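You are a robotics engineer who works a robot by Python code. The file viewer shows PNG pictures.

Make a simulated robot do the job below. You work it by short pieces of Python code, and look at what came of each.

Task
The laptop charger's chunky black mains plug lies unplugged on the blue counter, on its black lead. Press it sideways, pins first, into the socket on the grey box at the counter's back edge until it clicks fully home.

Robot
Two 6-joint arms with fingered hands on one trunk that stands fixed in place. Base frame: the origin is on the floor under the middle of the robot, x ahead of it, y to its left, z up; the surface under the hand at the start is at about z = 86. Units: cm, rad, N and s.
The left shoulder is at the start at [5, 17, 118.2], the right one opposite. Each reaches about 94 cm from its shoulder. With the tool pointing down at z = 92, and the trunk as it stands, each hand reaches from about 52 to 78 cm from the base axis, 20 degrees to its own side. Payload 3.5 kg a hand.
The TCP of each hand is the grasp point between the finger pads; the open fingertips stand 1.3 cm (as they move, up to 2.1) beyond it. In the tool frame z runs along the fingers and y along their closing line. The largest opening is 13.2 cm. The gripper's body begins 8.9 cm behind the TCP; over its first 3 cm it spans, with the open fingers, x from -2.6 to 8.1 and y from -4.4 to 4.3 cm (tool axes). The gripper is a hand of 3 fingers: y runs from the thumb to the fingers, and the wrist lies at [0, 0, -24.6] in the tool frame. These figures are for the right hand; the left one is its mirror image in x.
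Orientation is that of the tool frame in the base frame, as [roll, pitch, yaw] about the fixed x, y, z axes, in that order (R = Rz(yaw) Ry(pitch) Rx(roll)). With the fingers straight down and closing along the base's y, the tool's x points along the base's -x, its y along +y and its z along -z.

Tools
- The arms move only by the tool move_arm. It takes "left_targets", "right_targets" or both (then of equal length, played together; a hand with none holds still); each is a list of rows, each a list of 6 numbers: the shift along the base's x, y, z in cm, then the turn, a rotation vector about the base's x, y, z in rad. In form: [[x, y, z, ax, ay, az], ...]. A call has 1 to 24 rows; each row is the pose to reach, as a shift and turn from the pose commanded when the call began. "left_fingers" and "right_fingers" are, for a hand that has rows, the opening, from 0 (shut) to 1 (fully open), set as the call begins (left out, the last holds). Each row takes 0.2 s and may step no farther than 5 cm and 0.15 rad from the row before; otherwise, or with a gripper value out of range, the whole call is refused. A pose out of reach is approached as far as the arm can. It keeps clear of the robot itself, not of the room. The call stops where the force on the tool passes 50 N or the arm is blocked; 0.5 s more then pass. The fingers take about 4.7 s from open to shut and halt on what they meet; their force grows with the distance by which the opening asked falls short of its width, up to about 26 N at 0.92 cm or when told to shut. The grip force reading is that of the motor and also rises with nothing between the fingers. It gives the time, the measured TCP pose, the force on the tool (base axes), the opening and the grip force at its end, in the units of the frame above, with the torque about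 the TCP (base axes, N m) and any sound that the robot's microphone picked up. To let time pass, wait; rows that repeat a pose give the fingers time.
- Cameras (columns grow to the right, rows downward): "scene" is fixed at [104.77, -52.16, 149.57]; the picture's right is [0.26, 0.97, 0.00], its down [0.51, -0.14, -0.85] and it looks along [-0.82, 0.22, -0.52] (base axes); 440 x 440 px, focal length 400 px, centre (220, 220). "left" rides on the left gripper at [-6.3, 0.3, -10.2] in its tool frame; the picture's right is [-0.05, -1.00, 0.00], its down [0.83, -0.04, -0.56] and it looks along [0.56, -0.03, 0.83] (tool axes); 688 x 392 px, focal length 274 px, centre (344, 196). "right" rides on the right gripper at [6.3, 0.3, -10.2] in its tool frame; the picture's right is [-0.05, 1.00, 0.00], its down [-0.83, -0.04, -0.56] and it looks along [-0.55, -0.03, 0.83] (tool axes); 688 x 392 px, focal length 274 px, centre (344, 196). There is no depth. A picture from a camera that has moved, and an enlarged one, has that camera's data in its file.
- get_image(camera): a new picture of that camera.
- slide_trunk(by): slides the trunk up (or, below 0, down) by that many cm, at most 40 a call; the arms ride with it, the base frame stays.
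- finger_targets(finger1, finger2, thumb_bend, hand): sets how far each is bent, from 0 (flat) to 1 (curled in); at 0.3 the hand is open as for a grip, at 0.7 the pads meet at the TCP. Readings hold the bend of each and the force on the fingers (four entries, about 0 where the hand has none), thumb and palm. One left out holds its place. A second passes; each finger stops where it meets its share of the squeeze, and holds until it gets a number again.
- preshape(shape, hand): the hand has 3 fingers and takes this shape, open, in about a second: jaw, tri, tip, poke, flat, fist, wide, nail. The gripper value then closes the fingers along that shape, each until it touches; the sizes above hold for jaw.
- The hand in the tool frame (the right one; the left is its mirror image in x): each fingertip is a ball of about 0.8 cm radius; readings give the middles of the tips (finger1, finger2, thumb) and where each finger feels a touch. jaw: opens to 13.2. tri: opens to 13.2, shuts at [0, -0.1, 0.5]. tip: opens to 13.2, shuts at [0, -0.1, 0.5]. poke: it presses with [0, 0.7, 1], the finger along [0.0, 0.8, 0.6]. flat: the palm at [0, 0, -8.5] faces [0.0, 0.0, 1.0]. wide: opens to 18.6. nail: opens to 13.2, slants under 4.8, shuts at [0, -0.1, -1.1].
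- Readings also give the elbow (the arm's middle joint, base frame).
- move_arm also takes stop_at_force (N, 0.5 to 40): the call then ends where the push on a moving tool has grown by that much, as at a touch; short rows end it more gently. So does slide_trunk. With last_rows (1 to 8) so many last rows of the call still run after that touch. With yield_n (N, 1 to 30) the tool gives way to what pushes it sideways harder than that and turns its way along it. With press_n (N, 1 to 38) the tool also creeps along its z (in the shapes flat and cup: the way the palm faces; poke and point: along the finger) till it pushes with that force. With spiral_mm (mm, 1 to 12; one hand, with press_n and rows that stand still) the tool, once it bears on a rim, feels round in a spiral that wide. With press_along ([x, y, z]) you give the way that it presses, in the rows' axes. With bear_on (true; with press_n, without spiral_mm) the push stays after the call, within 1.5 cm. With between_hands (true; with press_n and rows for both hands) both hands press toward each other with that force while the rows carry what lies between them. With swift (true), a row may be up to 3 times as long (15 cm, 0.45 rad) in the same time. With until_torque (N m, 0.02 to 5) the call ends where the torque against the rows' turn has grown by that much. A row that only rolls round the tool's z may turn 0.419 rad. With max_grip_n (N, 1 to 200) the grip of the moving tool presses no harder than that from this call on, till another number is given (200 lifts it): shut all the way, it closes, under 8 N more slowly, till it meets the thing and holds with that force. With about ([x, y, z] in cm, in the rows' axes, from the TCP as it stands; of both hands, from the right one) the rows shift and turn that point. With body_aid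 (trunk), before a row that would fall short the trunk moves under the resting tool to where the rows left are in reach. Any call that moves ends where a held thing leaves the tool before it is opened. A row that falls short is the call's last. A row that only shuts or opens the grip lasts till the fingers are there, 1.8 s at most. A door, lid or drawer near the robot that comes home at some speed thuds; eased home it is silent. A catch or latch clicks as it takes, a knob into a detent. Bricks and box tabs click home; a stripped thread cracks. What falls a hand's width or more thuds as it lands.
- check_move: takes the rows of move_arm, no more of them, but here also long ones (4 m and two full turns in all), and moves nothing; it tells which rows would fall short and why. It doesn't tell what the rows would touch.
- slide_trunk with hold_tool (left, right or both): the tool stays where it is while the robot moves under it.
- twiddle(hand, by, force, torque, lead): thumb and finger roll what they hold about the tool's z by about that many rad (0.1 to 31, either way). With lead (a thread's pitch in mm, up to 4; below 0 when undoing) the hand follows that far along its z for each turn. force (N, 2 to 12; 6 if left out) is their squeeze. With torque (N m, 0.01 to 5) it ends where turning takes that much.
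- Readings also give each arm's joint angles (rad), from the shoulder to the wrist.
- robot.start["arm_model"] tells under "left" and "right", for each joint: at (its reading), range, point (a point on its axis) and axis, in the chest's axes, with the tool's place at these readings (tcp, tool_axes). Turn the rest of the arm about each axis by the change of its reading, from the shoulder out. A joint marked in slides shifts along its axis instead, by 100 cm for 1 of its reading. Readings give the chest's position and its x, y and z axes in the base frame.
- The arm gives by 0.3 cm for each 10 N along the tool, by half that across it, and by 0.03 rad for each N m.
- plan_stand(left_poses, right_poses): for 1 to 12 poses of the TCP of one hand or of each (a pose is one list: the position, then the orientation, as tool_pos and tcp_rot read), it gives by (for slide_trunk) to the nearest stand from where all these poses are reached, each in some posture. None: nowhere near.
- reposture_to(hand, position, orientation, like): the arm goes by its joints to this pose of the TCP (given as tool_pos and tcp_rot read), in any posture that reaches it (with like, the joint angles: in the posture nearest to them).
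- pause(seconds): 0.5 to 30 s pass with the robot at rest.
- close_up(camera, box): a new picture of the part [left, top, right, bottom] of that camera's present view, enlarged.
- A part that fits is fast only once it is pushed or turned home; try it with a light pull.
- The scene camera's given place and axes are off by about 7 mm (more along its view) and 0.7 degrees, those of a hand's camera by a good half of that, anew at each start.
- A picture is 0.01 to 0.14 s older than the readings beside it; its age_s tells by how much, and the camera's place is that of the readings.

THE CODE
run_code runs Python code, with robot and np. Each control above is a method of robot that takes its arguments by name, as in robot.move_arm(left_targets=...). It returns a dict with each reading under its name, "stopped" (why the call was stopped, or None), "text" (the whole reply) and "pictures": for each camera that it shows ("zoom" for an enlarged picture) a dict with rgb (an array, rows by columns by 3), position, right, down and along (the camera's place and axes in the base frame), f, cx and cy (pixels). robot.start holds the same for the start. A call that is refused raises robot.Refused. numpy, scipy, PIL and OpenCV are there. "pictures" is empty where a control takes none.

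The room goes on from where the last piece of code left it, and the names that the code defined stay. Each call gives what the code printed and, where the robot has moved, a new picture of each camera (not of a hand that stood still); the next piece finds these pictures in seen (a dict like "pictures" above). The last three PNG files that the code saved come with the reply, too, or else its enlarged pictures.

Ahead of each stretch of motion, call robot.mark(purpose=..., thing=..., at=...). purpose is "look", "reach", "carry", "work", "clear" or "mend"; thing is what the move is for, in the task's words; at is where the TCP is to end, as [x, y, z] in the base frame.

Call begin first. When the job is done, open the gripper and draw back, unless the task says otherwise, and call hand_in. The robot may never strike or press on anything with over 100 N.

Request:
begin()

```text
The code runs in /workdir/runs/start0.
t: 0.0
left_tool_pos: [55.2, -7.3, 113.46]
left_tcp_rot: [3.14, 0.001, -3.141]
left_contact_force: [0.8, 0.1, -0.8]
left_ft_torque: [-0.01, -0.01, 0.01]
left_gripper_width: 13.21
left_grip_force: 0.0
left_shape: jaw
left_bend: [0.3, 0.3, 0.3]
left_finger forces: [0.0, 0.0, 0.1, 0.0, 0.1, 0.1]
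left_fingertips: [[-1.24, 7.4, 0.55], [1.15, 7.4, 0.45], [0.01, -7.53, 0.39]]
left_joint angles: [-0.449, 1.913, 0.0, 0.173, 0.0, -1.911, 2.019]
left_elbow: [46.61, -3.35, 134.54]
right_tool_pos: [22.11, -68.26, 113.18]
right_tcp_rot: [3.14, 0.0, 3.141]
right_contact_force: [-0.2, 0.1, 0.0]
right_ft_torque: [-0.01, 0.0, 0.04]
right_gripper_width: 13.2
right_grip_force: 0.0
right_shape: jaw
right_bend: [0.3, 0.3, 0.3]
right_finger forces: [0.0, 0.0, 0.0, 0.1, 0.0, 0.1]
right_fingertips: [[1.14, 7.46, 0.51], [-1.19, 7.43, 0.55], [0.05, -7.44, 0.34]]
right_joint angles: [1.25, 1.922, 0.0, 0.154, 0.0, -1.922, -2.82]
right_elbow: [19.25, -59.28, 134.31]
trunk travel left (down, up): [-66.7, 4.3]
chest position: [0.14, -0.14, 118.08]
chest axes: [[1.0, 0.0, 0.0002], [0.0, 1.0, 0.0009], [-0.0002, -0.0009, 1.0]]
at 0 s; pictures: scene, right, left
```

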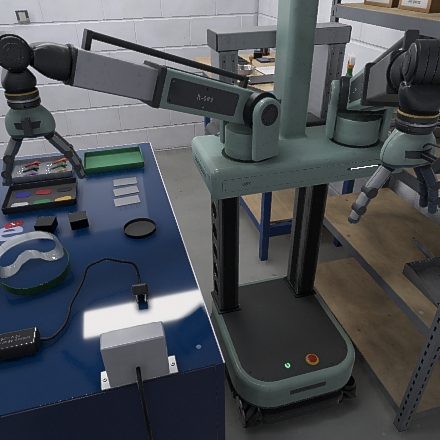

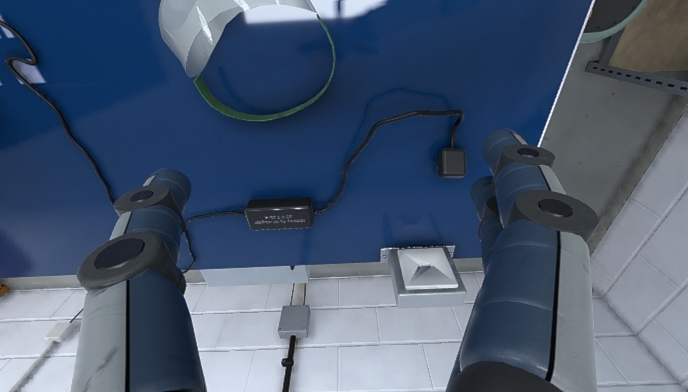

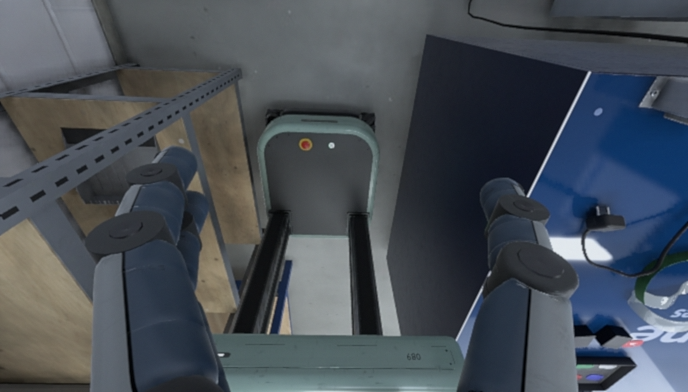

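```python
S=robot.start
print(S.keys())
for k,p in S['pictures'].items():
    print(k,{a:(np.round(b,4).tolist() if a!='rgb' else b.shape) for a,b in p.items()})
print(S['arm_model'])
from PIL import Image
z1=robot.close_up(camera='scene',box=[90,250,200,400])
z2=robot.close_up(camera='right',box=[400,100,500,200])
z3=robot.close_up(camera='right',box=[370,220,480,320])
for z in (z1,z2,z3):
    p=z['pictures']['zoom'];print({a:(np.round(b,4).tolist() if a!='rgb' else b.shape) for a,b in p.items()})
```

```text
dict_keys(['stopped', 'text', 't', 'left_tool_pos', 'left_tcp_rot', 'left_contact_force', 'left_ft_torque', 'left_gripper_width', 'left_grip_force', 'left_shape', 'left_bend', 'left_finger forces', 'left_fingertips', 'left_joint angles', 'left_elbow', 'right_tool_pos', 'right_tcp_rot', 'right_contact_force', 'right_ft_torque', 'right_gripper_width', 'right_grip_force', 'right_shape', 'right_bend', 'right_finger forces', 'right_fingertips', 'right_joint angles', 'right_elbow', 'trunk travel left (down, up)', 'chest position', 'chest axes', 'pictures', 'arm_model'])
scene {'position': [104.77, -52.16, 149.57], 'right': [0.2577, 0.9662, 0.0], 'down': [0.5069, -0.1352, -0.8514], 'along': [-0.8226, 0.2194, -0.5246], 'f': 399.5, 'cx': 220.0, 'cy': 220.0, 'age_s': 0.02, 'rgb': (440, 440, 3)}
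right {'position': [15.71, -67.88, 123.3], 'right': [0.053, 0.9986, 0.0017], 'down': [0.8304, -0.0449, 0.5554], 'along': [0.5546, -0.028, -0.8317], 'f': 273.8, 'cx': 344.0, 'cy': 196.0, 'age_s': 0.035, 'rgb': (392, 688, 3)}
left {'position': [61.56, -6.95, 123.59], 'right': [0.0508, -0.9987, -0.0011], 'down': [-0.8319, -0.0429, 0.5532], 'along': [-0.5525, -0.0272, -0.833], 'f': 273.8, 'cx': 344.0, 'cy': 196.0, 'age_s': 0.028, 'rgb': (392, 688, 3)}
{'left': {'at': [-0.44803, 1.91236, 0.00017, 0.17209, -0.00052, -1.91183, 2.01882], 'range': [[-1.8675, 1.8675], [0.66323, 2.40855], [0.0, 0.0], [0.0, 0.27925], [-2.86234, 2.86234], [-2.00713, 2.00713], [-3.00197, 3.00197]], 'point': [[5.02, 17.09, -12.95], [5.02, 17.1, 0.05], [30.5, 4.87, 10.11], [46.82, -2.97, 16.55], [46.82, -2.97, 16.55], [55.31, -7.05, 19.9], [55.31, -7.05, 13.4]], 'axis': [[0.0002, 0.0009, 1.0], [-0.4332, -0.9013, 0.0009], [0.0, 0.0, 0.0], [0.8493, -0.4079, 0.3351], [-0.8493, 0.4079, -0.3351], [-0.433, -0.9014, 0.0003], [-0.0005, 0.0006, 1.0]], 'slides': [False, False, False, True, False, False, False], 'tcp': [55.32, -7.06, -4.74], 'tool_axes': [[-1.0, -0.0002, -0.0005], [-0.0002, 1.0, -0.0006], [0.0005, -0.0006, -1.0]]}, 'right': {'at': [1.25, 1.92108, 0.0, 0.15429, 0.0, -1.92108, -2.82063], 'range': [[-1.8675, 1.8675], [0.66323, 2.40855], [0.0, 0.0], [0.0, 0.27925], [-2.86234, 2.86234], [-2.00713, 2.00713], [-3.00197, 3.00197]], 'point': [[5.02, -16.91, -12.92], [5.02, -16.9, 0.08], [13.91, -43.63, 10.4], [19.08, -59.16, 16.39], [19.08, -59.16, 16.39], [22.04, -68.07, 19.83], [22.04, -68.07, 13.33]], 'axis': [[-0.0002, -0.0009, -1.0], [-0.949, -0.3154, 0.0005], [0.0, 0.0, 0.0], [0.2963, -0.8911, 0.3439], [0.2963, -0.8911, 0.3439], [-0.949, -0.3153, 0.0005], [-0.0003, -0.0009, -1.0]], 'slides': [False,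 False, False, True, False, False, False], 'tcp': [22.03, -68.09, -4.81], 'tool_axes': [[-1.0, 0.0001, 0.0003], [0.0001, 1.0, -0.0009], [-0.0003, -0.0009, -1.0]]}}
{'position': [104.77, -52.16, 149.57], 'right': [0.2577, 0.9662, 0.0], 'down': [0.5069, -0.1352, -0.8514], 'along': [-0.8226, 0.2194, -0.5246], 'f': 1171.7, 'cx': 440.0, 'cy': -88.0, 'age_s': 0.02, 'rgb': (440, 440, 3)}
{'position': [15.71, -67.88, 123.3], 'right': [0.053, 0.9986, 0.0017], 'down': [0.8304, -0.0449, 0.5554], 'along': [0.5546, -0.028, -0.8317], 'f': 1073.3, 'cx': -71.5, 'cy': 376.3, 'age_s': 0.035, 'rgb': (392, 688, 3)}
{'position': [15.71, -67.88, 123.3], 'right': [0.053, 0.9986, 0.0017], 'down': [0.8304, -0.0449, 0.5554], 'along': [0.5546, -0.028, -0.8317], 'f': 1073.3, 'cx': 26.5, 'cy': -94.1, 'age_s': 0.035, 'rgb': (392, 688, 3)}
at 0 s; pictures: 002_zoom.png, 003_zoom.png, 004_zoom.png
```

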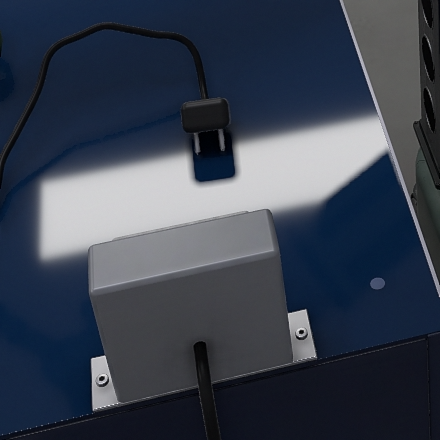

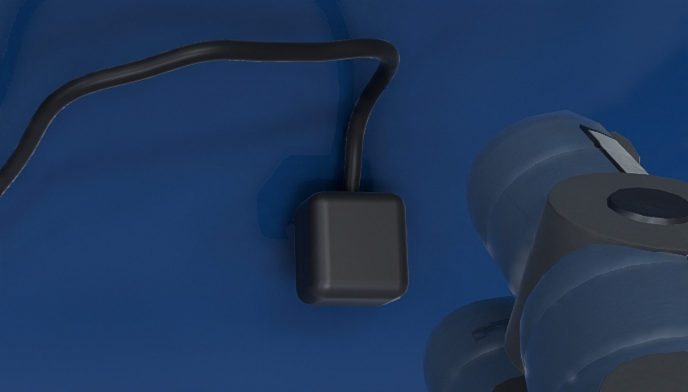

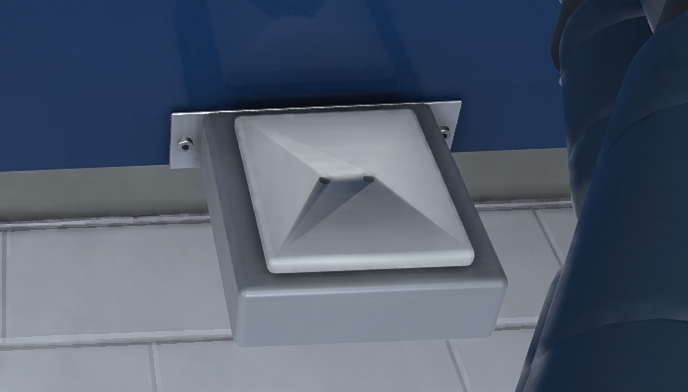

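```python
def ray(p,u,v):
    d=np.array(p['along'])+np.array(p['right'])*(u-p['cx'])/p['f']+np.array(p['down'])*(v-p['cy'])/p['f']
    return np.array(p['position'],float),d/np.linalg.norm(d)
def onz(p,u,v,z):
    o,d=ray(p,u,v);return o+d*(z-o[2])/d[2]
def tri(*rs):
    A=np.zeros((3,3));b=np.zeros(3)
    for o,d in rs:
        M=np.eye(3)-np.outer(d,d);A+=M;b+=M@o
    x=np.linalg.solve(A,b)
    return x,[np.linalg.norm(np.cross(x-o,d)) for o,d in rs]
def proj(p,X):
    d=np.array(X)-np.array(p['position'])
    z=d@np.array(p['along'])
    return np.array([p['cx']+p['f']*(d@np.array(p['right']))/z,p['cy']+p['f']*(d@np.array(p['down']))/z])
def zoom(cam,box,name=None,scale=2,gamma=1.0):
    p=robot.close_up(camera=cam,box=box)['pictures']['zoom']
    q=dict(p)
    im=Image.fromarray(p['rgb']);im=im.resize((im.width*scale,im.height*scale),Image.BICUBIC)
    a=np.array(im)
    if gamma!=1: a=(255*(a/255.)**gamma).astype(np.uint8)
    q['rgb']=a;q['f']=p['f']*scale;q['cx']=p['cx']*scale;q['cy']=p['cy']*scale
    if name: Image.fromarray(a).save(name)
    return q
np.set_printoptions(precision=3,suppress=True)
sp=zoom('scene',[110,265,176,331],'a.png',2,0.6)
lp=zoom('left',[560,185,660,245],'b.png',2,0.6)
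rp=zoom('right',[400,130,500,190],'c.png',2,0.6)
```

```text
at 0 s; pictures: a.png, b.png, c.png
```

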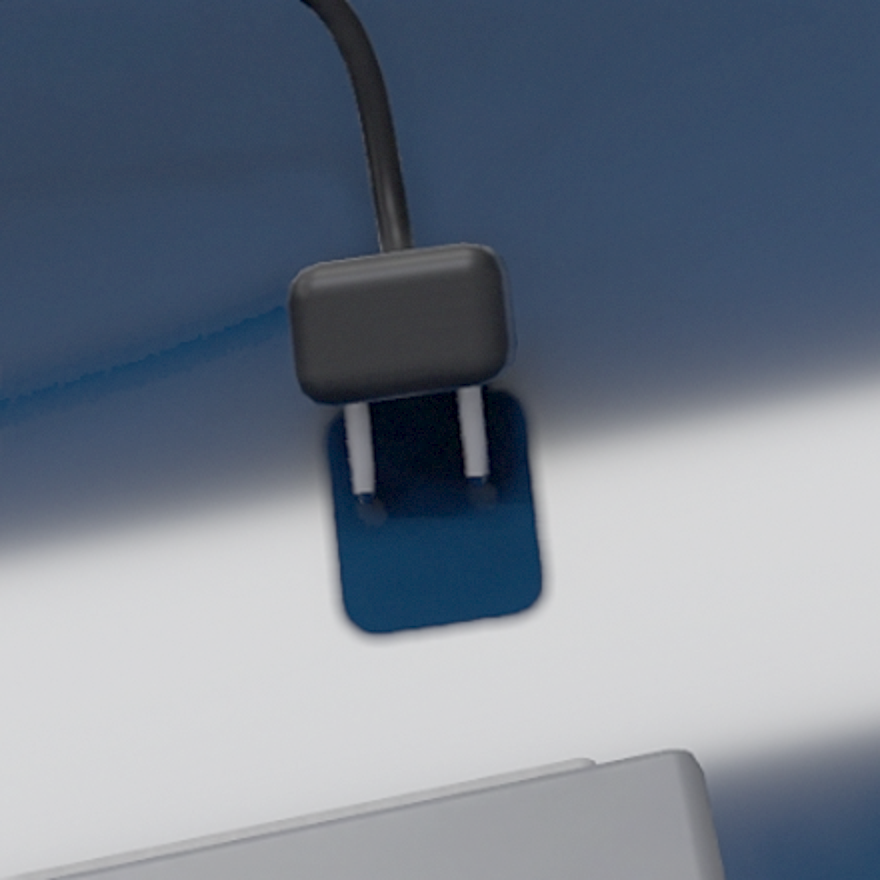

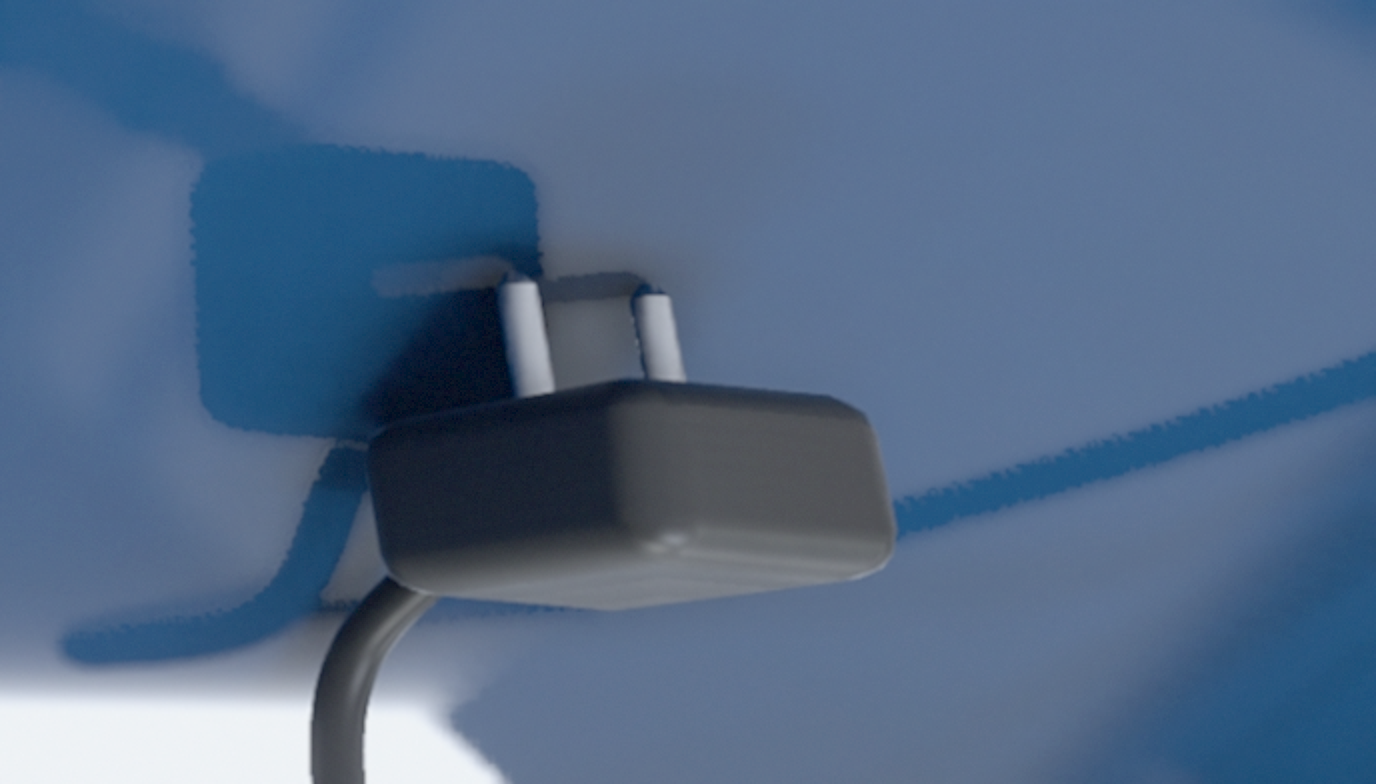

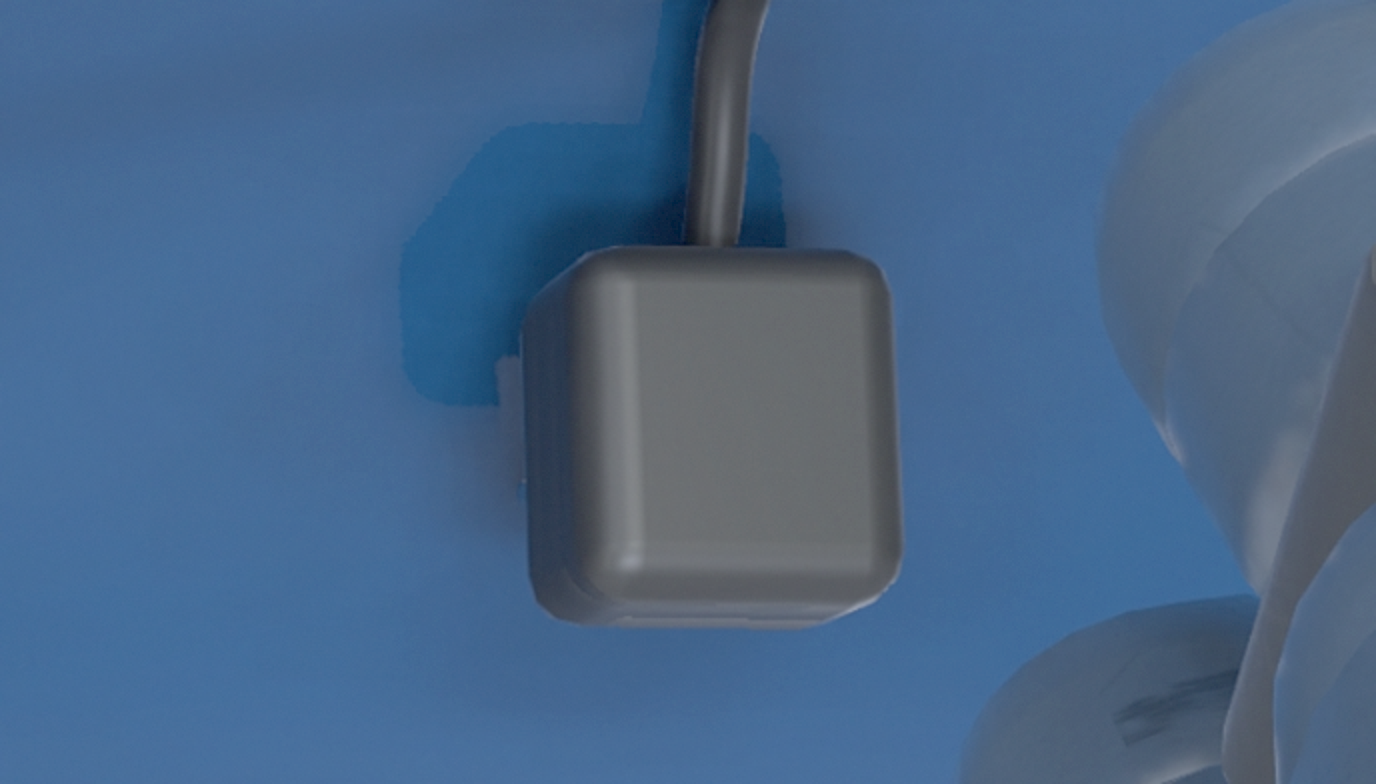

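```python
A,e=tri(ray(sp,478,477),ray(lp,518,282));print(A,e)
B,e=tri(ray(sp,363,493),ray(lp,652,293));print(B,e, np.linalg.norm(A-B))
print(proj(rp,A),proj(rp,B))
def plane(p,a,b):
    o,d1=ray(p,*a);o,d2=ray(p,*b);n=np.cross(d1,d2);return n/np.linalg.norm(n)
for s,l in [(((478,477),(470,387)),((518,282),(535,395))),(((363,493),(356,403)),((652,293),(665,380)))]:
    d=np.cross(plane(sp,*s),plane(lp,*l));print(d/np.linalg.norm(d))
sb=zoom('scene',[92,310,182,400],'a.png',2,0.8)
lb=zoom('left',[598,60,688,140],'b.png',2,0.8)
rb=zoom('right',[372,238,476,312],'c.png',2,0.8)
```

```text
[ 36.412 -50.863  86.694] [np.float64(0.6513626869433421), np.float64(0.6513626869433456)]
[ 36.277 -52.765  86.644] [np.float64(0.6704325739333182), np.float64(0.670432573933324)] 1.9068779906940279
[859.002 525.457] [693.834 520.911]
[-0.667  0.052  0.743]
[-0.669  0.059  0.741]
at 0 s; pictures: a.png, b.png, c.png
```

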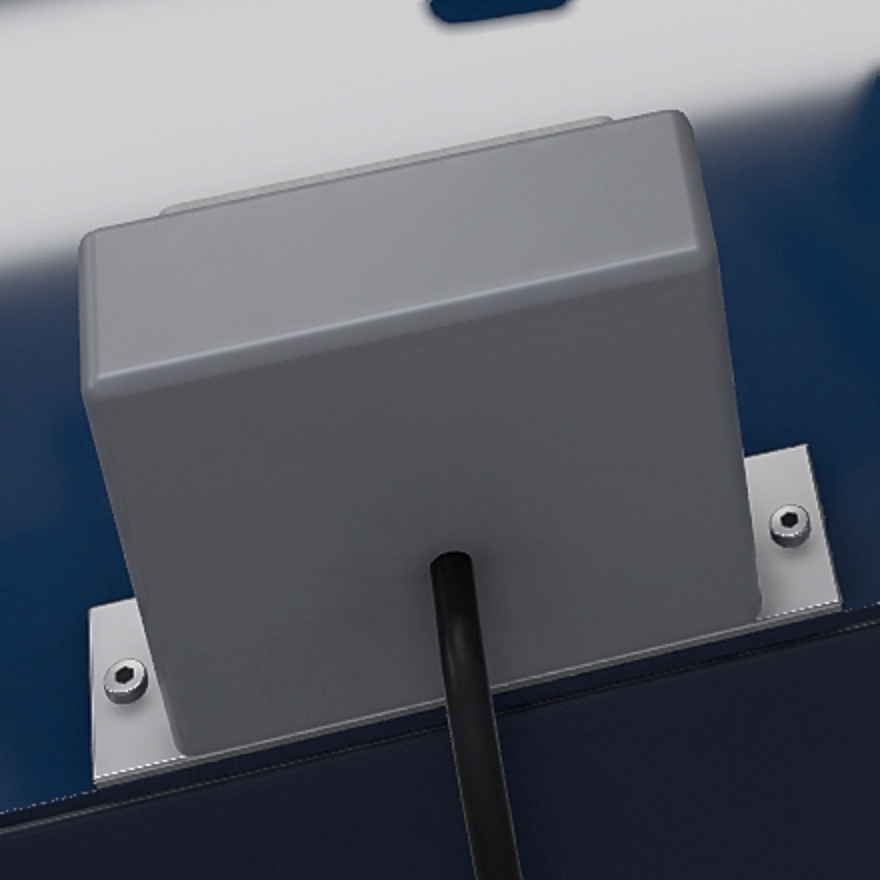

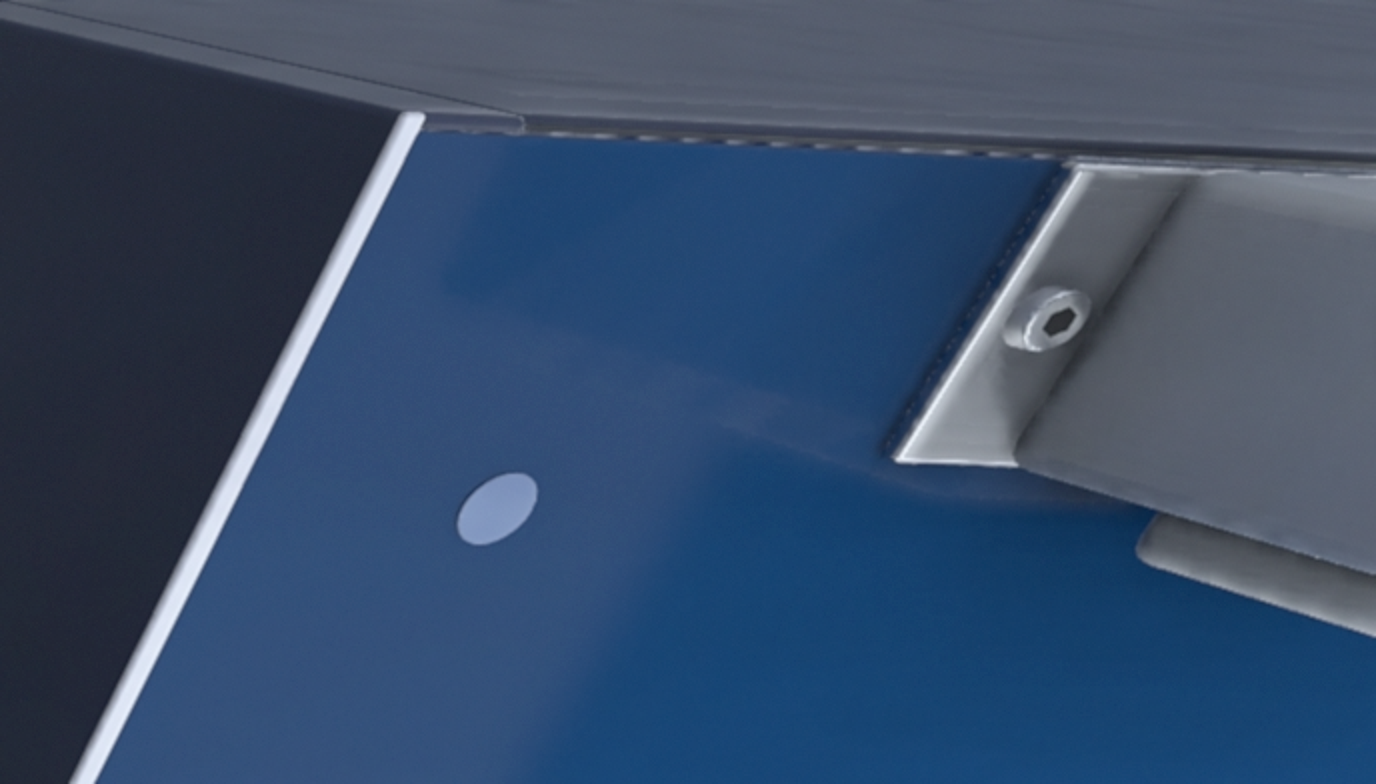

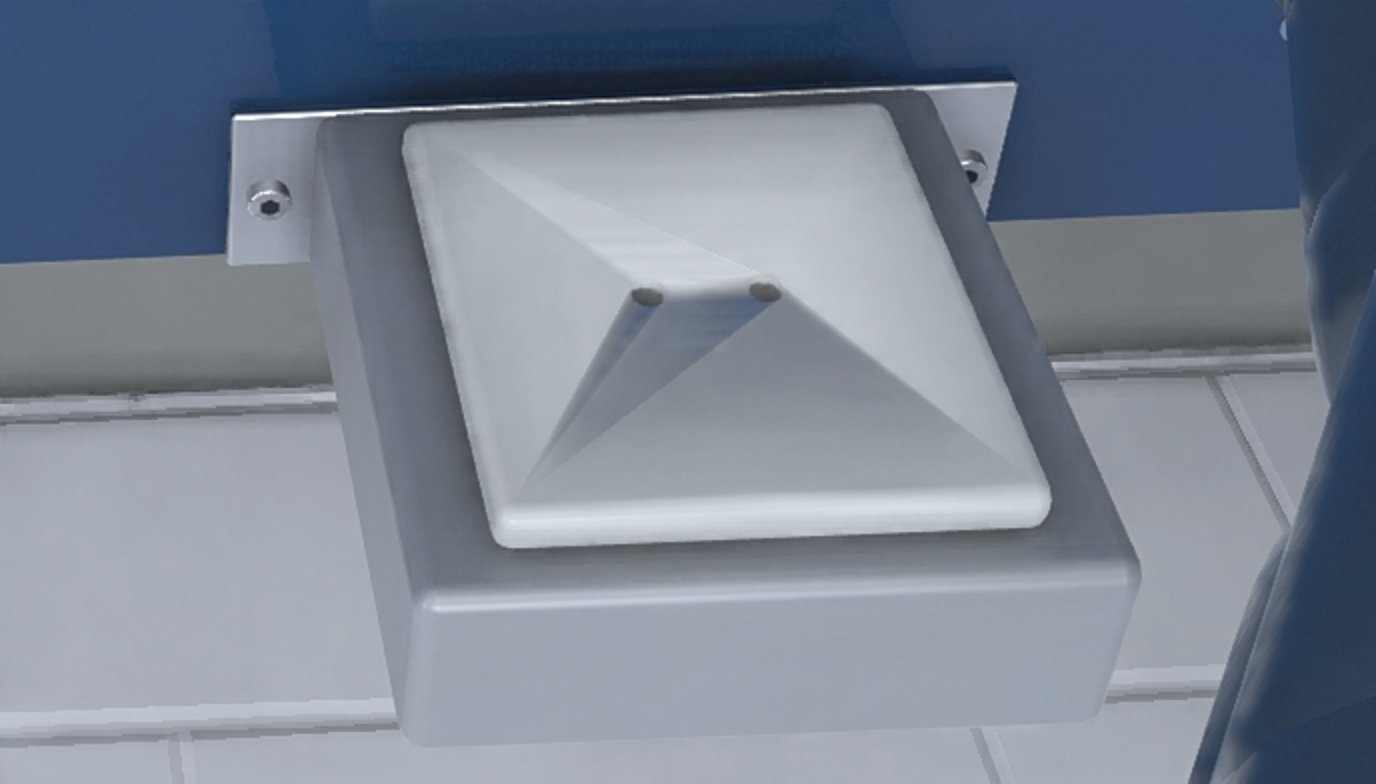

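```python
from scipy.spatial.transform import Rotation as Rot
from scipy.optimize import least_squares
import cv2
def pert(p,d):
    # d: 3 shift (cam axes, cm), 3 rot (cam axes, rad)
    C=np.array([p['right'],p['down'],p['along']],float).T
    U,_,Vt=np.linalg.svd(C);C=U@Vt
    q=dict(p);q['position']=np.array(p['position'])+C@d[:3]
    C2=C@Rot.from_rotvec(d[3:]).as_matrix()
    q['right'],q['down'],q['along']=C2.T
    return q
def rays(p,uv):
    uv=np.array(uv,float)
    d=np.array(p['along'])[None]+np.outer((uv[:,0]-p['cx'])/p['f'],p['right'])+np.outer((uv[:,1]-p['cy'])/p['f'],p['down'])
    return np.array(p['position'],float),d/np.linalg.norm(d,axis=1)[:,None]
def sdbox(P,h):
    q=np.abs(P)-h
    return np.linalg.norm(np.maximum(q,0),axis=-1)+np.minimum(q.max(-1),0)
def silres(p,uv,c,R,h,r):
    o,d=rays(p,uv);o=R.T@(o-c);d=d@R
    t0=-(d@o);span=np.linalg.norm(h)+1;lo=t0-span;hi=t0+span
    for i in range(45):
        a=lo+(hi-lo)*0.382;b=lo+(hi-lo)*0.618
        fa=sdbox(o+d*a[:,None],h-r);fb=sdbox(o+d*b[:,None],h-r)
        m=fa<fb;hi=np.where(m,b,hi);lo=np.where(m,lo,a)
    return sdbox(o+d*((lo+hi)/2)[:,None],h-r)-r
sil={'s':[(289,300),(292,283),(303,268),(320,261),(370,254),(440,245),(470,243),(490,249),(503,265),(510,290),(515,340),(512,362),(497,378),(400,396),(335,404),(312,399),(299,385),(294,350)],
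'l':[(368,455),(375,435),(395,423),(450,410),(570,389),(625,379),(720,385),(820,394),(850,402),(872,425),(885,475),(896,535),(890,560),(860,578),(750,593),(620,609),(520,602),(440,595),(400,581),(383,555),(375,505)],
'r':[(620,246),(780,248),(845,250),(875,261),(889,290),(896,420),(903,550),(897,584),(850,614),(810,628),(700,628),(585,625),(550,615),(532,585),(527,460),(523,335),(532,299),(560,275),(590,253)]}
pts={'pf+':{'s':(807,445),'l':(895,461),'r':(1016,83)},'pb+':{'s':(840,603),'l':(1073,165)},'pf-':{'s':(90,607),'r':(233,116)},'pb-':{'s':(95,779),'r':(227,265)},
's+':{'s':(790,520),'l':(1060,321),'r':(971,175)},'s-':{'s':(125,677),'r':(269,207)},'h-':{'r':(647,296)},'h+':{'r':(765,292)}}
boxsil={'s':[(79,255),(84,236),(100,228),(140,219),(640,116),(672,110),(690,125),(705,195),(718,265),(735,390),(755,550),(80,330),(82,395),(110,505),(150,660)],
'r':[(313,270),(345,440),(380,630),(402,735),(425,747),(600,739),(900,727),(1085,720),(1103,705),(1122,640),(1141,575),(1133,548),(1070,405),(1000,248)],
'l':[(1060,479),(1130,504)]}
facesil={'r':[(403,150),(408,130),(425,122),(600,115),(860,103),(885,111),(950,255),(1020,420),(1051,495),(1046,520),(1025,528),(800,537),(520,548),(498,540),(470,430),(430,260)],
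's':[(162,210),(175,203),(300,177),(450,146),(595,116),(608,118)],
'l':[(1137,550),(1147,527),(1150,563),(1250,596),(1370,636)]}
def unpack(x):
    return dict(cs=x[0:6],cl=x[6:12],cr=x[12:18],pc=x[18:21],pr=x[21:24],ph=x[24:27],prad=x[27],poff=x[28],plen=x[29],
      bc=x[30:33],byaw=x[33],plx=x[34],ply=x[35],sy=x[36],sz=x[37],bh=x[38:41],brad=x[41],ft=x[42],fh=x[43],fz=x[44],frad=x[45])
def boxpts(m):
    R=Rot.from_euler('z',m['byaw']).as_matrix();c=m['bc']
    L={'pf+':(-m['plx'],m['ply'],0),'pb+':(m['plx'],m['ply'],0),'pf-':(-m['plx'],-m['ply'],0),'pb-':(m['plx'],-m['ply'],0),'s+':(0,m['sy'],m['sz']),'s-':(0,-m['sy'],m['sz']),
       'h+':(-m['bh'][0]-m['ft'],0.95,m['fz']),'h-':(-m['bh'][0]-m['ft'],-0.95,m['fz'])}
    return {k:c+R@np.array(v) for k,v in L.items()},R
def pinpt(m,c,R,s,l): return c+R@np.array([m['ph'][0]+l,0.95*s,m['poff']])
def pxres(p,X,uv): 
    return (proj(p,X)-uv)/p['f']*((X-p['position'])@p['along'])
def lineres(p,X,D,uv):
    o,d=ray(p,*uv);n=np.cross(d,D);n/=np.linalg.norm(n);return [(X-o)@n]
def res0(x):
    m=unpack(x);r=[]
    d={'s':m['cs'],'l':m['cl'],'r':m['cr']}
    r+=list(m['cs']/np.array([.4,.4,.7,.007,.007,.007]))
    for k in 'lr': r+=list(d[k]/np.array([.22,.22,.35,.004,.004,.004]))
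    P={k:pert(p,d[k]) for k,p in zip('slr',(sp,lp,rp))};Bx={k:pert(p,d[k]) for k,p in zip('slr',(sb,lb,rb))}
    R=Rot.from_euler('xyz',m['pr']).as_matrix();c=m['pc']
    for k in 'slr': r+=list(silres(P[k],sil[k],c,R,m['ph'],m['prad'])/0.04)
    for k,s,tip,base in [('s',1,(478,477),(470,387)),('s',-1,(363,493),(356,403)),('l',1,(518,282),(535,395)),('l',-1,(652,293),(665,380))]:
        r+=list(pxres(P[k],pinpt(m,c,R,s,m['plen']),tip)/0.03)
        r+=list(np.array(lineres(P[k],pinpt(m,c,R,s,0),R[:,0],base))/0.03)
    W,Rb=boxpts(m)
    for n,o in pts.items():
        for k,uv in o.items(): r+=list(pxres(Bx[k],W[n],uv)/0.04)
    for k in 'slr':
        r+=list(silres(Bx[k],boxsil[k],m['bc']+[0,0,m['bh'][2]-0.2],Rb,m['bh'],m['brad'])/0.06)
        r+=list(silres(Bx[k],facesil[k],m['bc']+Rb@np.array([-m['bh'][0]-m['ft']/2,0,m['fz']]),Rb,np.array([m['ft']/2,m['fh'],m['fh']]),m['frad'])/0.06)
    return np.array(r)
x0=np.r_[np.zeros(18),34,-51.7,88.5,0,0.84,-0.07,1,1.8,2,0.4,0,1.9,53,-52,86.5,0,2,7,6.3,0.4,2,5.5,5.5,0.4,0.8,4,5.5,0.3]
sol=least_squares(res0,x0,x_scale=np.r_[np.tile([1,1,1,.01,.01,.01],3),np.ones(3),.1,.1,.1,np.ones(22)],loss='soft_l1')
m=unpack(sol.x);sd=unpack(np.sqrt(np.diag(np.linalg.inv(sol.jac.T@sol.jac))))
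for k in m: print(k,np.round(m[k],3),np.round(sd[k],3))
print(np.sqrt(np.mean(sol.fun**2)),np.abs(sol.fun).max());print(boxpts(m)[0])
```

```text
cs [ 0.044  0.116 -0.636 -0.014 -0.004  0.013] [0.287 0.305 0.469 0.003 0.003 0.003]
cl [ 0.157  0.051 -0.191 -0.001  0.004  0.003] [0.256 0.207 0.314 0.003 0.005 0.004]
cr [ 0.154 -0.112  0.072 -0.002  0.01  -0.001] [0.264 0.24  0.253 0.003 0.003 0.003]
pc [ 34.489 -52.765  87.944] [0.234 0.237 0.326]
pr [ 0.001  0.844 -0.069] [0.012 0.009 0.012]
ph [1.184 1.756 1.983] [0.014 0.022 0.023]
prad 0.571 0.044
poff -0.024 0.033
plen 1.576 0.027
bc [ 55.01  -55.164  85.826] [0.246 0.241 0.327]
byaw 0.003 0.004
plx 1.914 0.021
ply 6.946 0.042
sy 6.299 0.042
sz 0.352 0.043
bh [1.952 5.485 5.193] [0.043 0.038 0.046]
brad 0.396 0.115
ft 0.865 0.053
fh 4.162 0.051
fz 5.274 0.048
frad 0.247 0.112
0.5567514139550147 2.4048972563636
{'pf+': array([ 53.078, -48.222,  85.826]), 'pb+': array([ 56.906, -48.213,  85.826]), 'pf-': array([ 53.114, -62.115,  85.826]), 'pb-': array([ 56.941, -62.106,  85.826]), 's+': array([ 54.994, -48.865,  86.178]), 's-': array([ 55.026, -61.463,  86.178]), 'h+': array([ 52.19 , -54.221,  91.101]), 'h-': array([ 52.195, -56.121,  91.101])}
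at 0 s; pictures: none, as the robot has not moved
```

```python
_=zoom('scene',[320,110,440,230],'a.png',2,0.8)
_=zoom('scene',[0,70,120,190],'b.png',2,0.8)
_=zoom('left',[548,190,688,300],'c.png',2,0.7)
def Rtool(tilt,yaw): # tool z leaning toward +x by tilt
    return Rot.from_euler('z',yaw)*Rot.from_euler('y',-tilt)*Rot.from_matrix(np.diag([-1,1,-1.]))
p0=np.array(S['right_tool_pos']);R0=Rot.from_euler('xyz',S['right_tcp_rot'])
def row(p,R,p0,R0): return list(np.r_[np.array(p)-p0,(R*R0.inv()).as_rotvec()])
for tg in (8,12,16):
    t=np.radians(tg)
    Rg=Rtool(t,-0.069);pg=m['pc']-1.0*Rg.apply([0,0,1])
    Ri=Rtool(t+0.844,0);pi_=np.array([51,-55.17,91.1])-1.0*Ri.apply([0,0,1])
    Rm=Rtool(t+0.42,-0.03)
    rows=[row(pg-7*Rg.apply([0,0,1]),Rg,p0,R0),row(pg+[0,0,7],Rg,p0,R0),row(pg,Rg,p0,R0),row(pg+[1,0,3],Rg,p0,R0),row([42,-54,93],Rm,p0,R0),row(pi_-[4,0,0],Ri,p0,R0),row(pi_,Ri,p0,R0)]
    print(tg,robot.check_move(right_targets=rows)['text'])
```

```text
8 right hand would fall short: row 6, 7 (row 6: joint 6 at its end (1 is at the shoulder); short by 0.8 cm and 0.087 rad; another posture of the arm reaches the last pose; with body_aid the robot looks for a place from which the rows are in reach)
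right fingertips at the last pose, as now bent (base frame): [[49.8, -47.7, 90.5], [51.2, -47.7, 92.5], [50.4, -62.6, 91.6]]
12 right hand would fall short: row 1, 6, 7 (row 1: joint 3 at its end (1 is at the shoulder); short by 1.1 cm and 0.017 rad; another posture of the arm reaches the last pose; with body_aid the robot looks for a place from which the rows are in reach)
right fingertips at the last pose, as now bent (base frame): [[49.9, -47.7, 90.4], [51.1, -47.7, 92.5], [50.4, -62.6, 91.5]]
16 right hand would fall short: row 1, 2, 3, 6, 7 (row 1: joint 3 at its end (1 is at the shoulder); short by 3.3 cm and 0.035 rad; another posture of the arm reaches the last pose; with body_aid the robot looks for a place from which the rows are in reach)
right fingertips at the last pose, as now bent (base frame): [[49.9, -47.7, 90.4], [51.0, -47.7, 92.5], [50.4, -62.6, 91.5]]
at 0 s; pictures: scene, a.png, b.png, c.png
```

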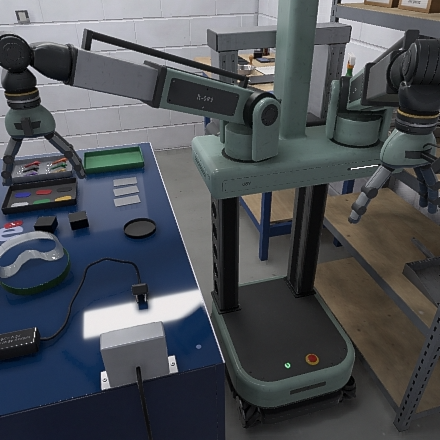

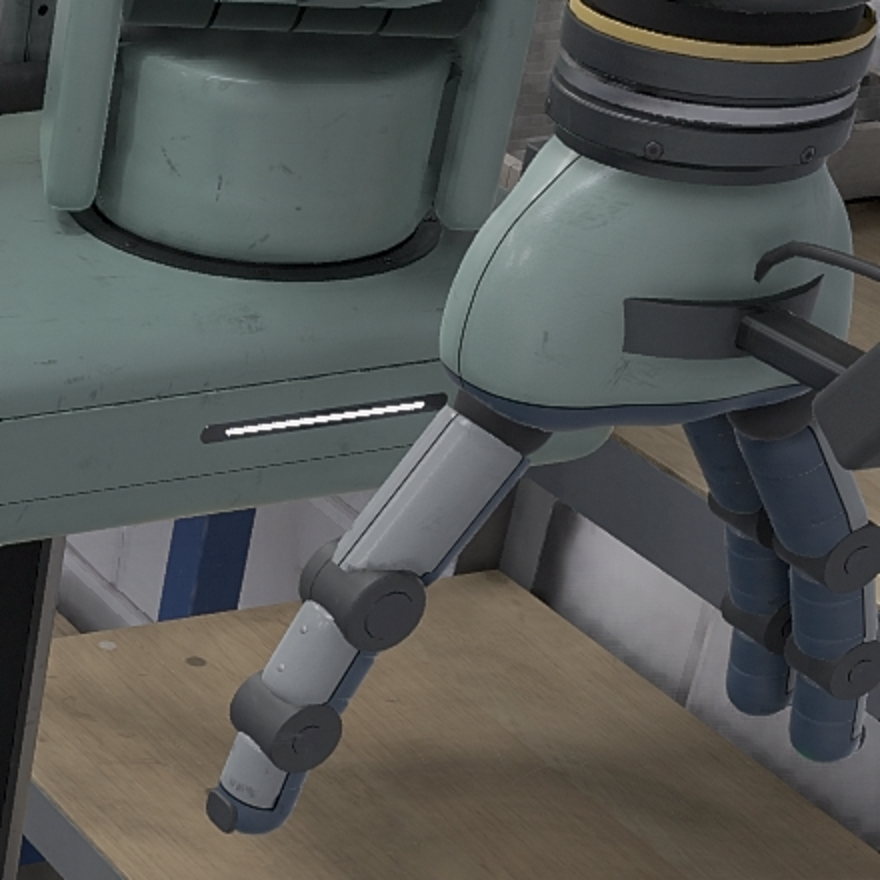

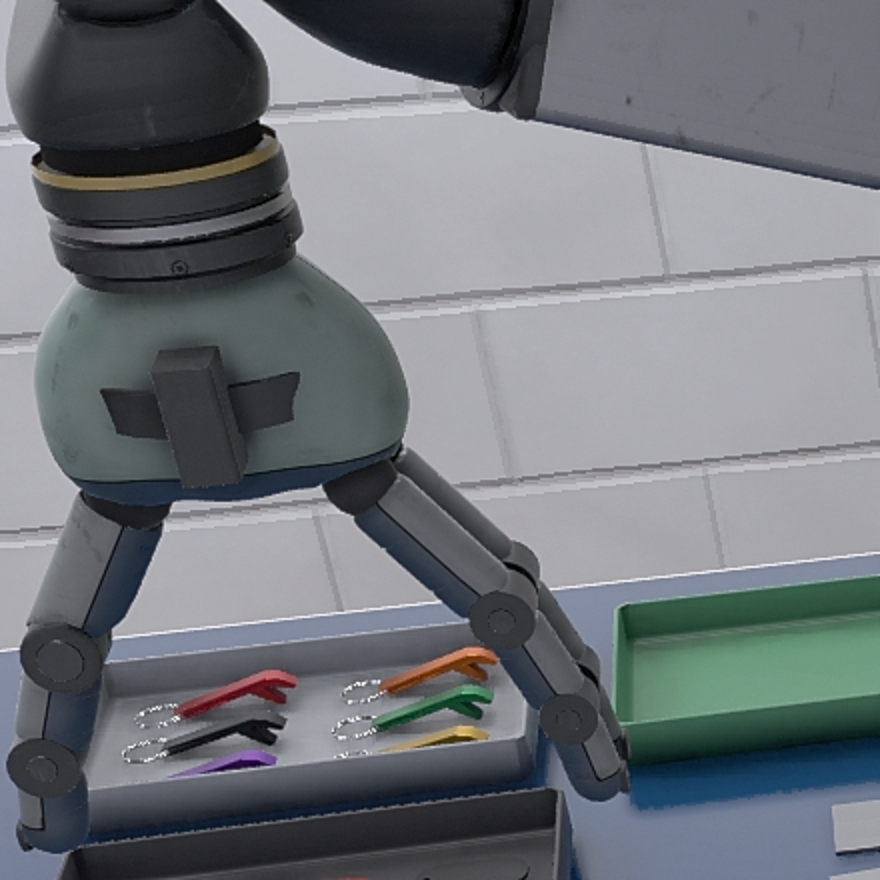

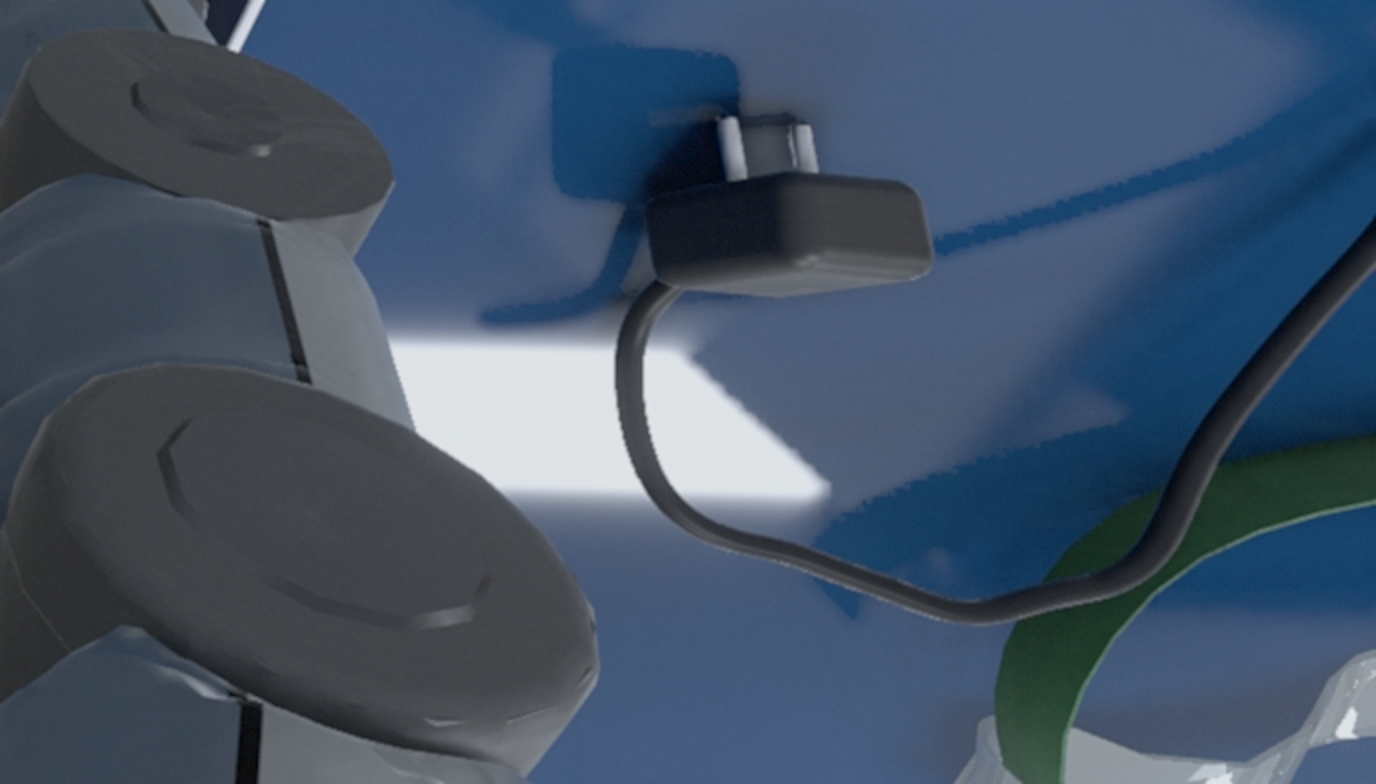

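```python
AM=S['arm_model']['right']
def fk(q,chest=np.array(S['chest position'])):
    p=np.array(AM['tcp'],float);R=Rot.from_matrix(np.array(AM['tool_axes']).T)
    for i in reversed(range(7)):
        ax=np.array(AM['axis'][i]);d=q[i]-AM['at'][i]
        if not ax.any(): continue
        if AM['slides'][i]: p=p+100*d*ax
        else:
            r=Rot.from_rotvec(ax*d);o=np.array(AM['point'][i]);p=o+r.apply(p-o);R=r*R
    return p+chest,R
def ik(p,R,q0):
    def f(q):
        a,b=fk(q);return np.r_[a-p,20*(b*R.inv()).as_rotvec(),q[2],1e-3*(q-q0)]
    return least_squares(f,q0).x
q=np.array(AM['at'])
for flip in (0,-np.pi,np.pi):
  for tg in (10,):
    t=np.radians(tg);F=Rot.from_euler('z',flip)
    Rg=Rtool(t,-0.069);pg=m['pc']-1.0*Rg.apply([0,0,1])
    Ri=Rtool(t+0.844,0);pi_=np.array([51,-55.17,91.1])-1.0*Ri.apply([0,0,1])
    Rm=Rtool(t+0.42,-0.03)
    q=np.array(AM['at']);q[6]+=flip
    print(flip,tg)
    for p,R in [(pg-7*Rg.apply([0,0,1]),Rg),(pg+[0,0,7],Rg),(pg,Rg),(pg+[1,0,3],Rg),(np.array([42,-54,93]),Rm),(pi_-[4,0,0],Ri),(pi_,Ri)]:
        q=ik(p,R*F,q);print(p,q)
# lead
s0,l0,r0=[pert(S['pictures'][k],m[c]) for k,c in (('scene','cs'),('left','cl'),('right','cr'))]
cord_s=np.array([(140,283),(138,275),(136,267),(131,263),(120,261),(110,258),(102,259),(92,263),(87,269),(84,280),(77,295),(70,310),(65,325),(57,334),(42,339)],float)
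cs_=np.concatenate([np.linspace(a,b,20) for a,b in zip(cord_s[:-1],cord_s[1:])])
for uv in [(452,146),(453,135),(458,122),(462,114),(440,114),(418,113),(380,122),(362,147),(345,170),(335,198),(315,211)]:
    c=[tri(ray(r0,*uv),ray(s0,*w)) for w in cs_];i=np.argmin([e[1][0] for e in c]);print(uv,c[i][0],round(c[i][1][0],2),proj(l0,c[i][0]))
```

```text
0 10
[ 33.103 -52.669  95.823] [ 0.981  1.616 -0.     0.006  0.139 -1.509 -2.483]
[ 34.316 -52.753  95.929] [ 0.958  1.617 -0.     0.013  0.136 -1.508 -2.461]
[ 34.316 -52.753  88.929] [ 0.958  1.456  0.     0.016  0.14  -1.348 -2.483]
[ 35.316 -52.753  91.929] [ 0.94   1.525 -0.     0.019  0.136 -1.414 -2.455]
[ 42 -54  93] [ 1.008  1.461 -0.     0.015  0.533 -1.158 -2.691]
[ 46.149 -55.17   91.625] [ 1.087  1.264 -0.     0.032  1.104 -1.006 -3.17 ]
[ 50.149 -55.17   91.625] [ 1.009  1.277 -0.     0.051  1.096 -0.945 -3.115]
-3.141592653589793 10
[ 33.103 -52.669  95.823] [ 0.981  1.615 -0.     0.006  0.139 -1.509 -5.625]
[ 34.316 -52.753  95.929] [ 0.959  1.617  0.     0.013  0.136 -1.508 -5.603]
[ 34.316 -52.753  88.929] [ 0.959  1.456  0.     0.016  0.14  -1.348 -5.625]
[ 35.316 -52.753  91.929] [ 0.94   1.525  0.     0.019  0.136 -1.414 -5.597]
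[ 42 -54  93] [ 1.008  1.461  0.     0.015  0.533 -1.158 -5.833]
[ 46.149 -55.17   91.625] [ 1.088  1.264  0.     0.032  1.104 -1.006 -6.312]
[ 50.149 -55.17   91.625] [ 1.009  1.277  0.     0.051  1.096 -0.945 -6.257]
3.141592653589793 10
[ 33.103 -52.669  95.823] [ 0.981  1.615  0.     0.006  0.139 -1.509  0.658]
[ 34.316 -52.753  95.929] [ 0.959  1.617 -0.     0.013  0.136 -1.508  0.68 ]
[ 34.316 -52.753  88.929] [ 0.959  1.456 -0.     0.016  0.14  -1.348  0.658]
[ 35.316 -52.753  91.929] [ 0.94   1.525  0.     0.019  0.136 -1.414  0.686]
[ 42 -54  93] [ 1.008  1.461  0.     0.015  0.533 -1.158  0.45 ]
[ 46.149 -55.17   91.625] [ 1.088  1.264 -0.     0.032  1.104 -1.006 -0.029]
[ 50.149 -55.17   91.625] [ 1.009  1.277  0.     0.051  1.096 -0.945  0.026]
(452, 146) [ 29.621 -55.064  92.574] 0.02 [623.755 264.275]
(453, 135) [ 28.592 -54.838  91.685] 0.0 [614.267 264.45 ]
(458, 122) [ 28.46  -52.836  87.639] 0.0 [584.852 247.662]
(462, 114) [ 27.072 -52.97   88.67 ] 0.02 [585.634 257.272]
(440, 114) [ 26.281 -56.444  90.661] 0.0 [610.498 269.37 ]
(418, 113) [ 25.715 -59.367  91.656] 0.02 [629.264 276.481]
(380, 122) [ 26.809 -63.6    90.91 ] 0.01 [652.621 269.711]
(362, 147) [ 30.842 -65.667  88.852] 0.02 [668.453 245.212]
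(345, 170) [ 35.376 -68.183  86.747] 0.02 [688.949 217.899]
(335, 198) [ 40.673 -70.04   86.324] 0.02 [721.366 191.195]
(315, 211) [ 42.676 -73.393  86.908] 0.07 [756.22  183.389]
at 0 s; pictures: none, as the robot has not moved
```

```python
TG=np.radians(13.5)
F=Rot.from_euler('z',np.pi)
Rplug=Rot.from_euler('xyz',m['pr'])
Rg=Rtool(TG,m['pr'][2])*F
gc=m['pc']-0.45*Rplug.apply([1,0,0])
pg=gc-1.1*Rg.apply([0,0,1]);ph_=pg+[0,0,6.5]
print(pg,ph_)
w=np.r_[0.35,0.7,np.ones(20),0.7,0.35];s=np.cumsum(w)/w.sum()
rows=[];prev=np.zeros(3)
for si in s:
    R=Rot.from_euler('z',m['pr'][2]*si)*Rot.from_euler('y',-TG*si)*R0*Rot.from_euler('z',np.pi*si)
    e=si*si*(3-2*si)
    p=p0+(ph_-p0)*np.array([e,e,e**1.5])
    r=np.array(row(p,R,p0,R0));v=r[3:]
    if v@prev<0: v=v-2*np.pi*v/np.linalg.norm(v)
    r[3:]=v;prev=v;rows.append(r.tolist())
rr=np.array(rows);print(np.linalg.norm(np.diff(rr[:,3:],axis=0),axis=1).max(),rr[-1])
c=robot.check_move(right_targets=rows);print(c['text'])
def brief(r):
    for k in ('stopped','t','right_tool_pos','right_tcp_rot','right_contact_force','right_ft_torque','right_gripper_width','right_grip_force','right_finger forces','right_fingertips','right_joint angles','chest position'): print(k,r.get(k))
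if 'fall short' not in c['text']:
    robot.mark(purpose='reach',thing='mains plug',at=pg.tolist())
    r1=robot.move_arm(right_targets=rows,right_fingers=0.43);print(r1['text'])
```

```text
[ 33.934 -52.727  89.35 ] [ 33.934 -52.727  95.85 ]
0.14691622340438282 [ 11.824  15.533 -17.33    0.377  -0.008  -3.187]
every row is in reach
right fingertips at the last pose, as now bent (base frame): [[34.6, -60.1, 95.8], [32.3, -60.0, 95.2], [34.4, -45.2, 95.6]]
t: 5.6
left_tool_pos: [55.21, -7.28, 113.49]
left_tcp_rot: [3.14, 0.001, -3.141]
left_contact_force: [-0.1, -0.6, -0.6]
left_ft_torque: [-0.01, 0.01, -0.02]
left_gripper_width: 13.21
left_grip_force: 0.2
left_shape: jaw
left_bend: [0.3, 0.3, 0.3]
left_finger forces: [0.0, 0.1, 0.1, 0.0, 0.1, 0.0]
left_fingertips: [[-1.24, 7.4, 0.55], [1.15, 7.4, 0.45], [0.01, -7.53, 0.39]]
left_joint angles: [-0.449, 1.913, 0.0, 0.173, -0.002, -1.913, 2.019]
left_elbow: [46.79, -3.04, 134.68]
right_tool_pos: [33.9, -52.87, 95.77]
right_tcp_rot: [-3.13, -0.234, -0.071]
right_contact_force: [-0.3, 0.3, 0.4]
right_ft_torque: [0.01, -0.01, -0.02]
right_gripper_width: 5.71
right_grip_force: 0.2
right_shape: jaw
right_bend: [0.53, 0.53, 0.53]
right_finger forces: [0.1, 0.0, 0.1, 0.0, 0.1, 0.0]
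right_fingertips: [[1.16, 3.57, 0.52], [-1.17, 3.61, 0.54], [-0.03, -3.8, 0.4]]
right_joint angles: [0.993, 1.611, 0.0, 0.005, 0.192, -1.477, 0.642]
right_elbow: [22.72, -44.19, 119.7]
right joints allow a turn about the tool's z of: [2.269, -3.491]
trunk travel left (down, up): [-66.7, 4.3]
chest position: [0.14, -0.12, 118.08]
chest axes: [[1.0, 0.0, 0.0001], [0.0, 1.0, 0.0007], [-0.0001, -0.0007, 1.0]]
at 6 s; pictures: scene, right
```

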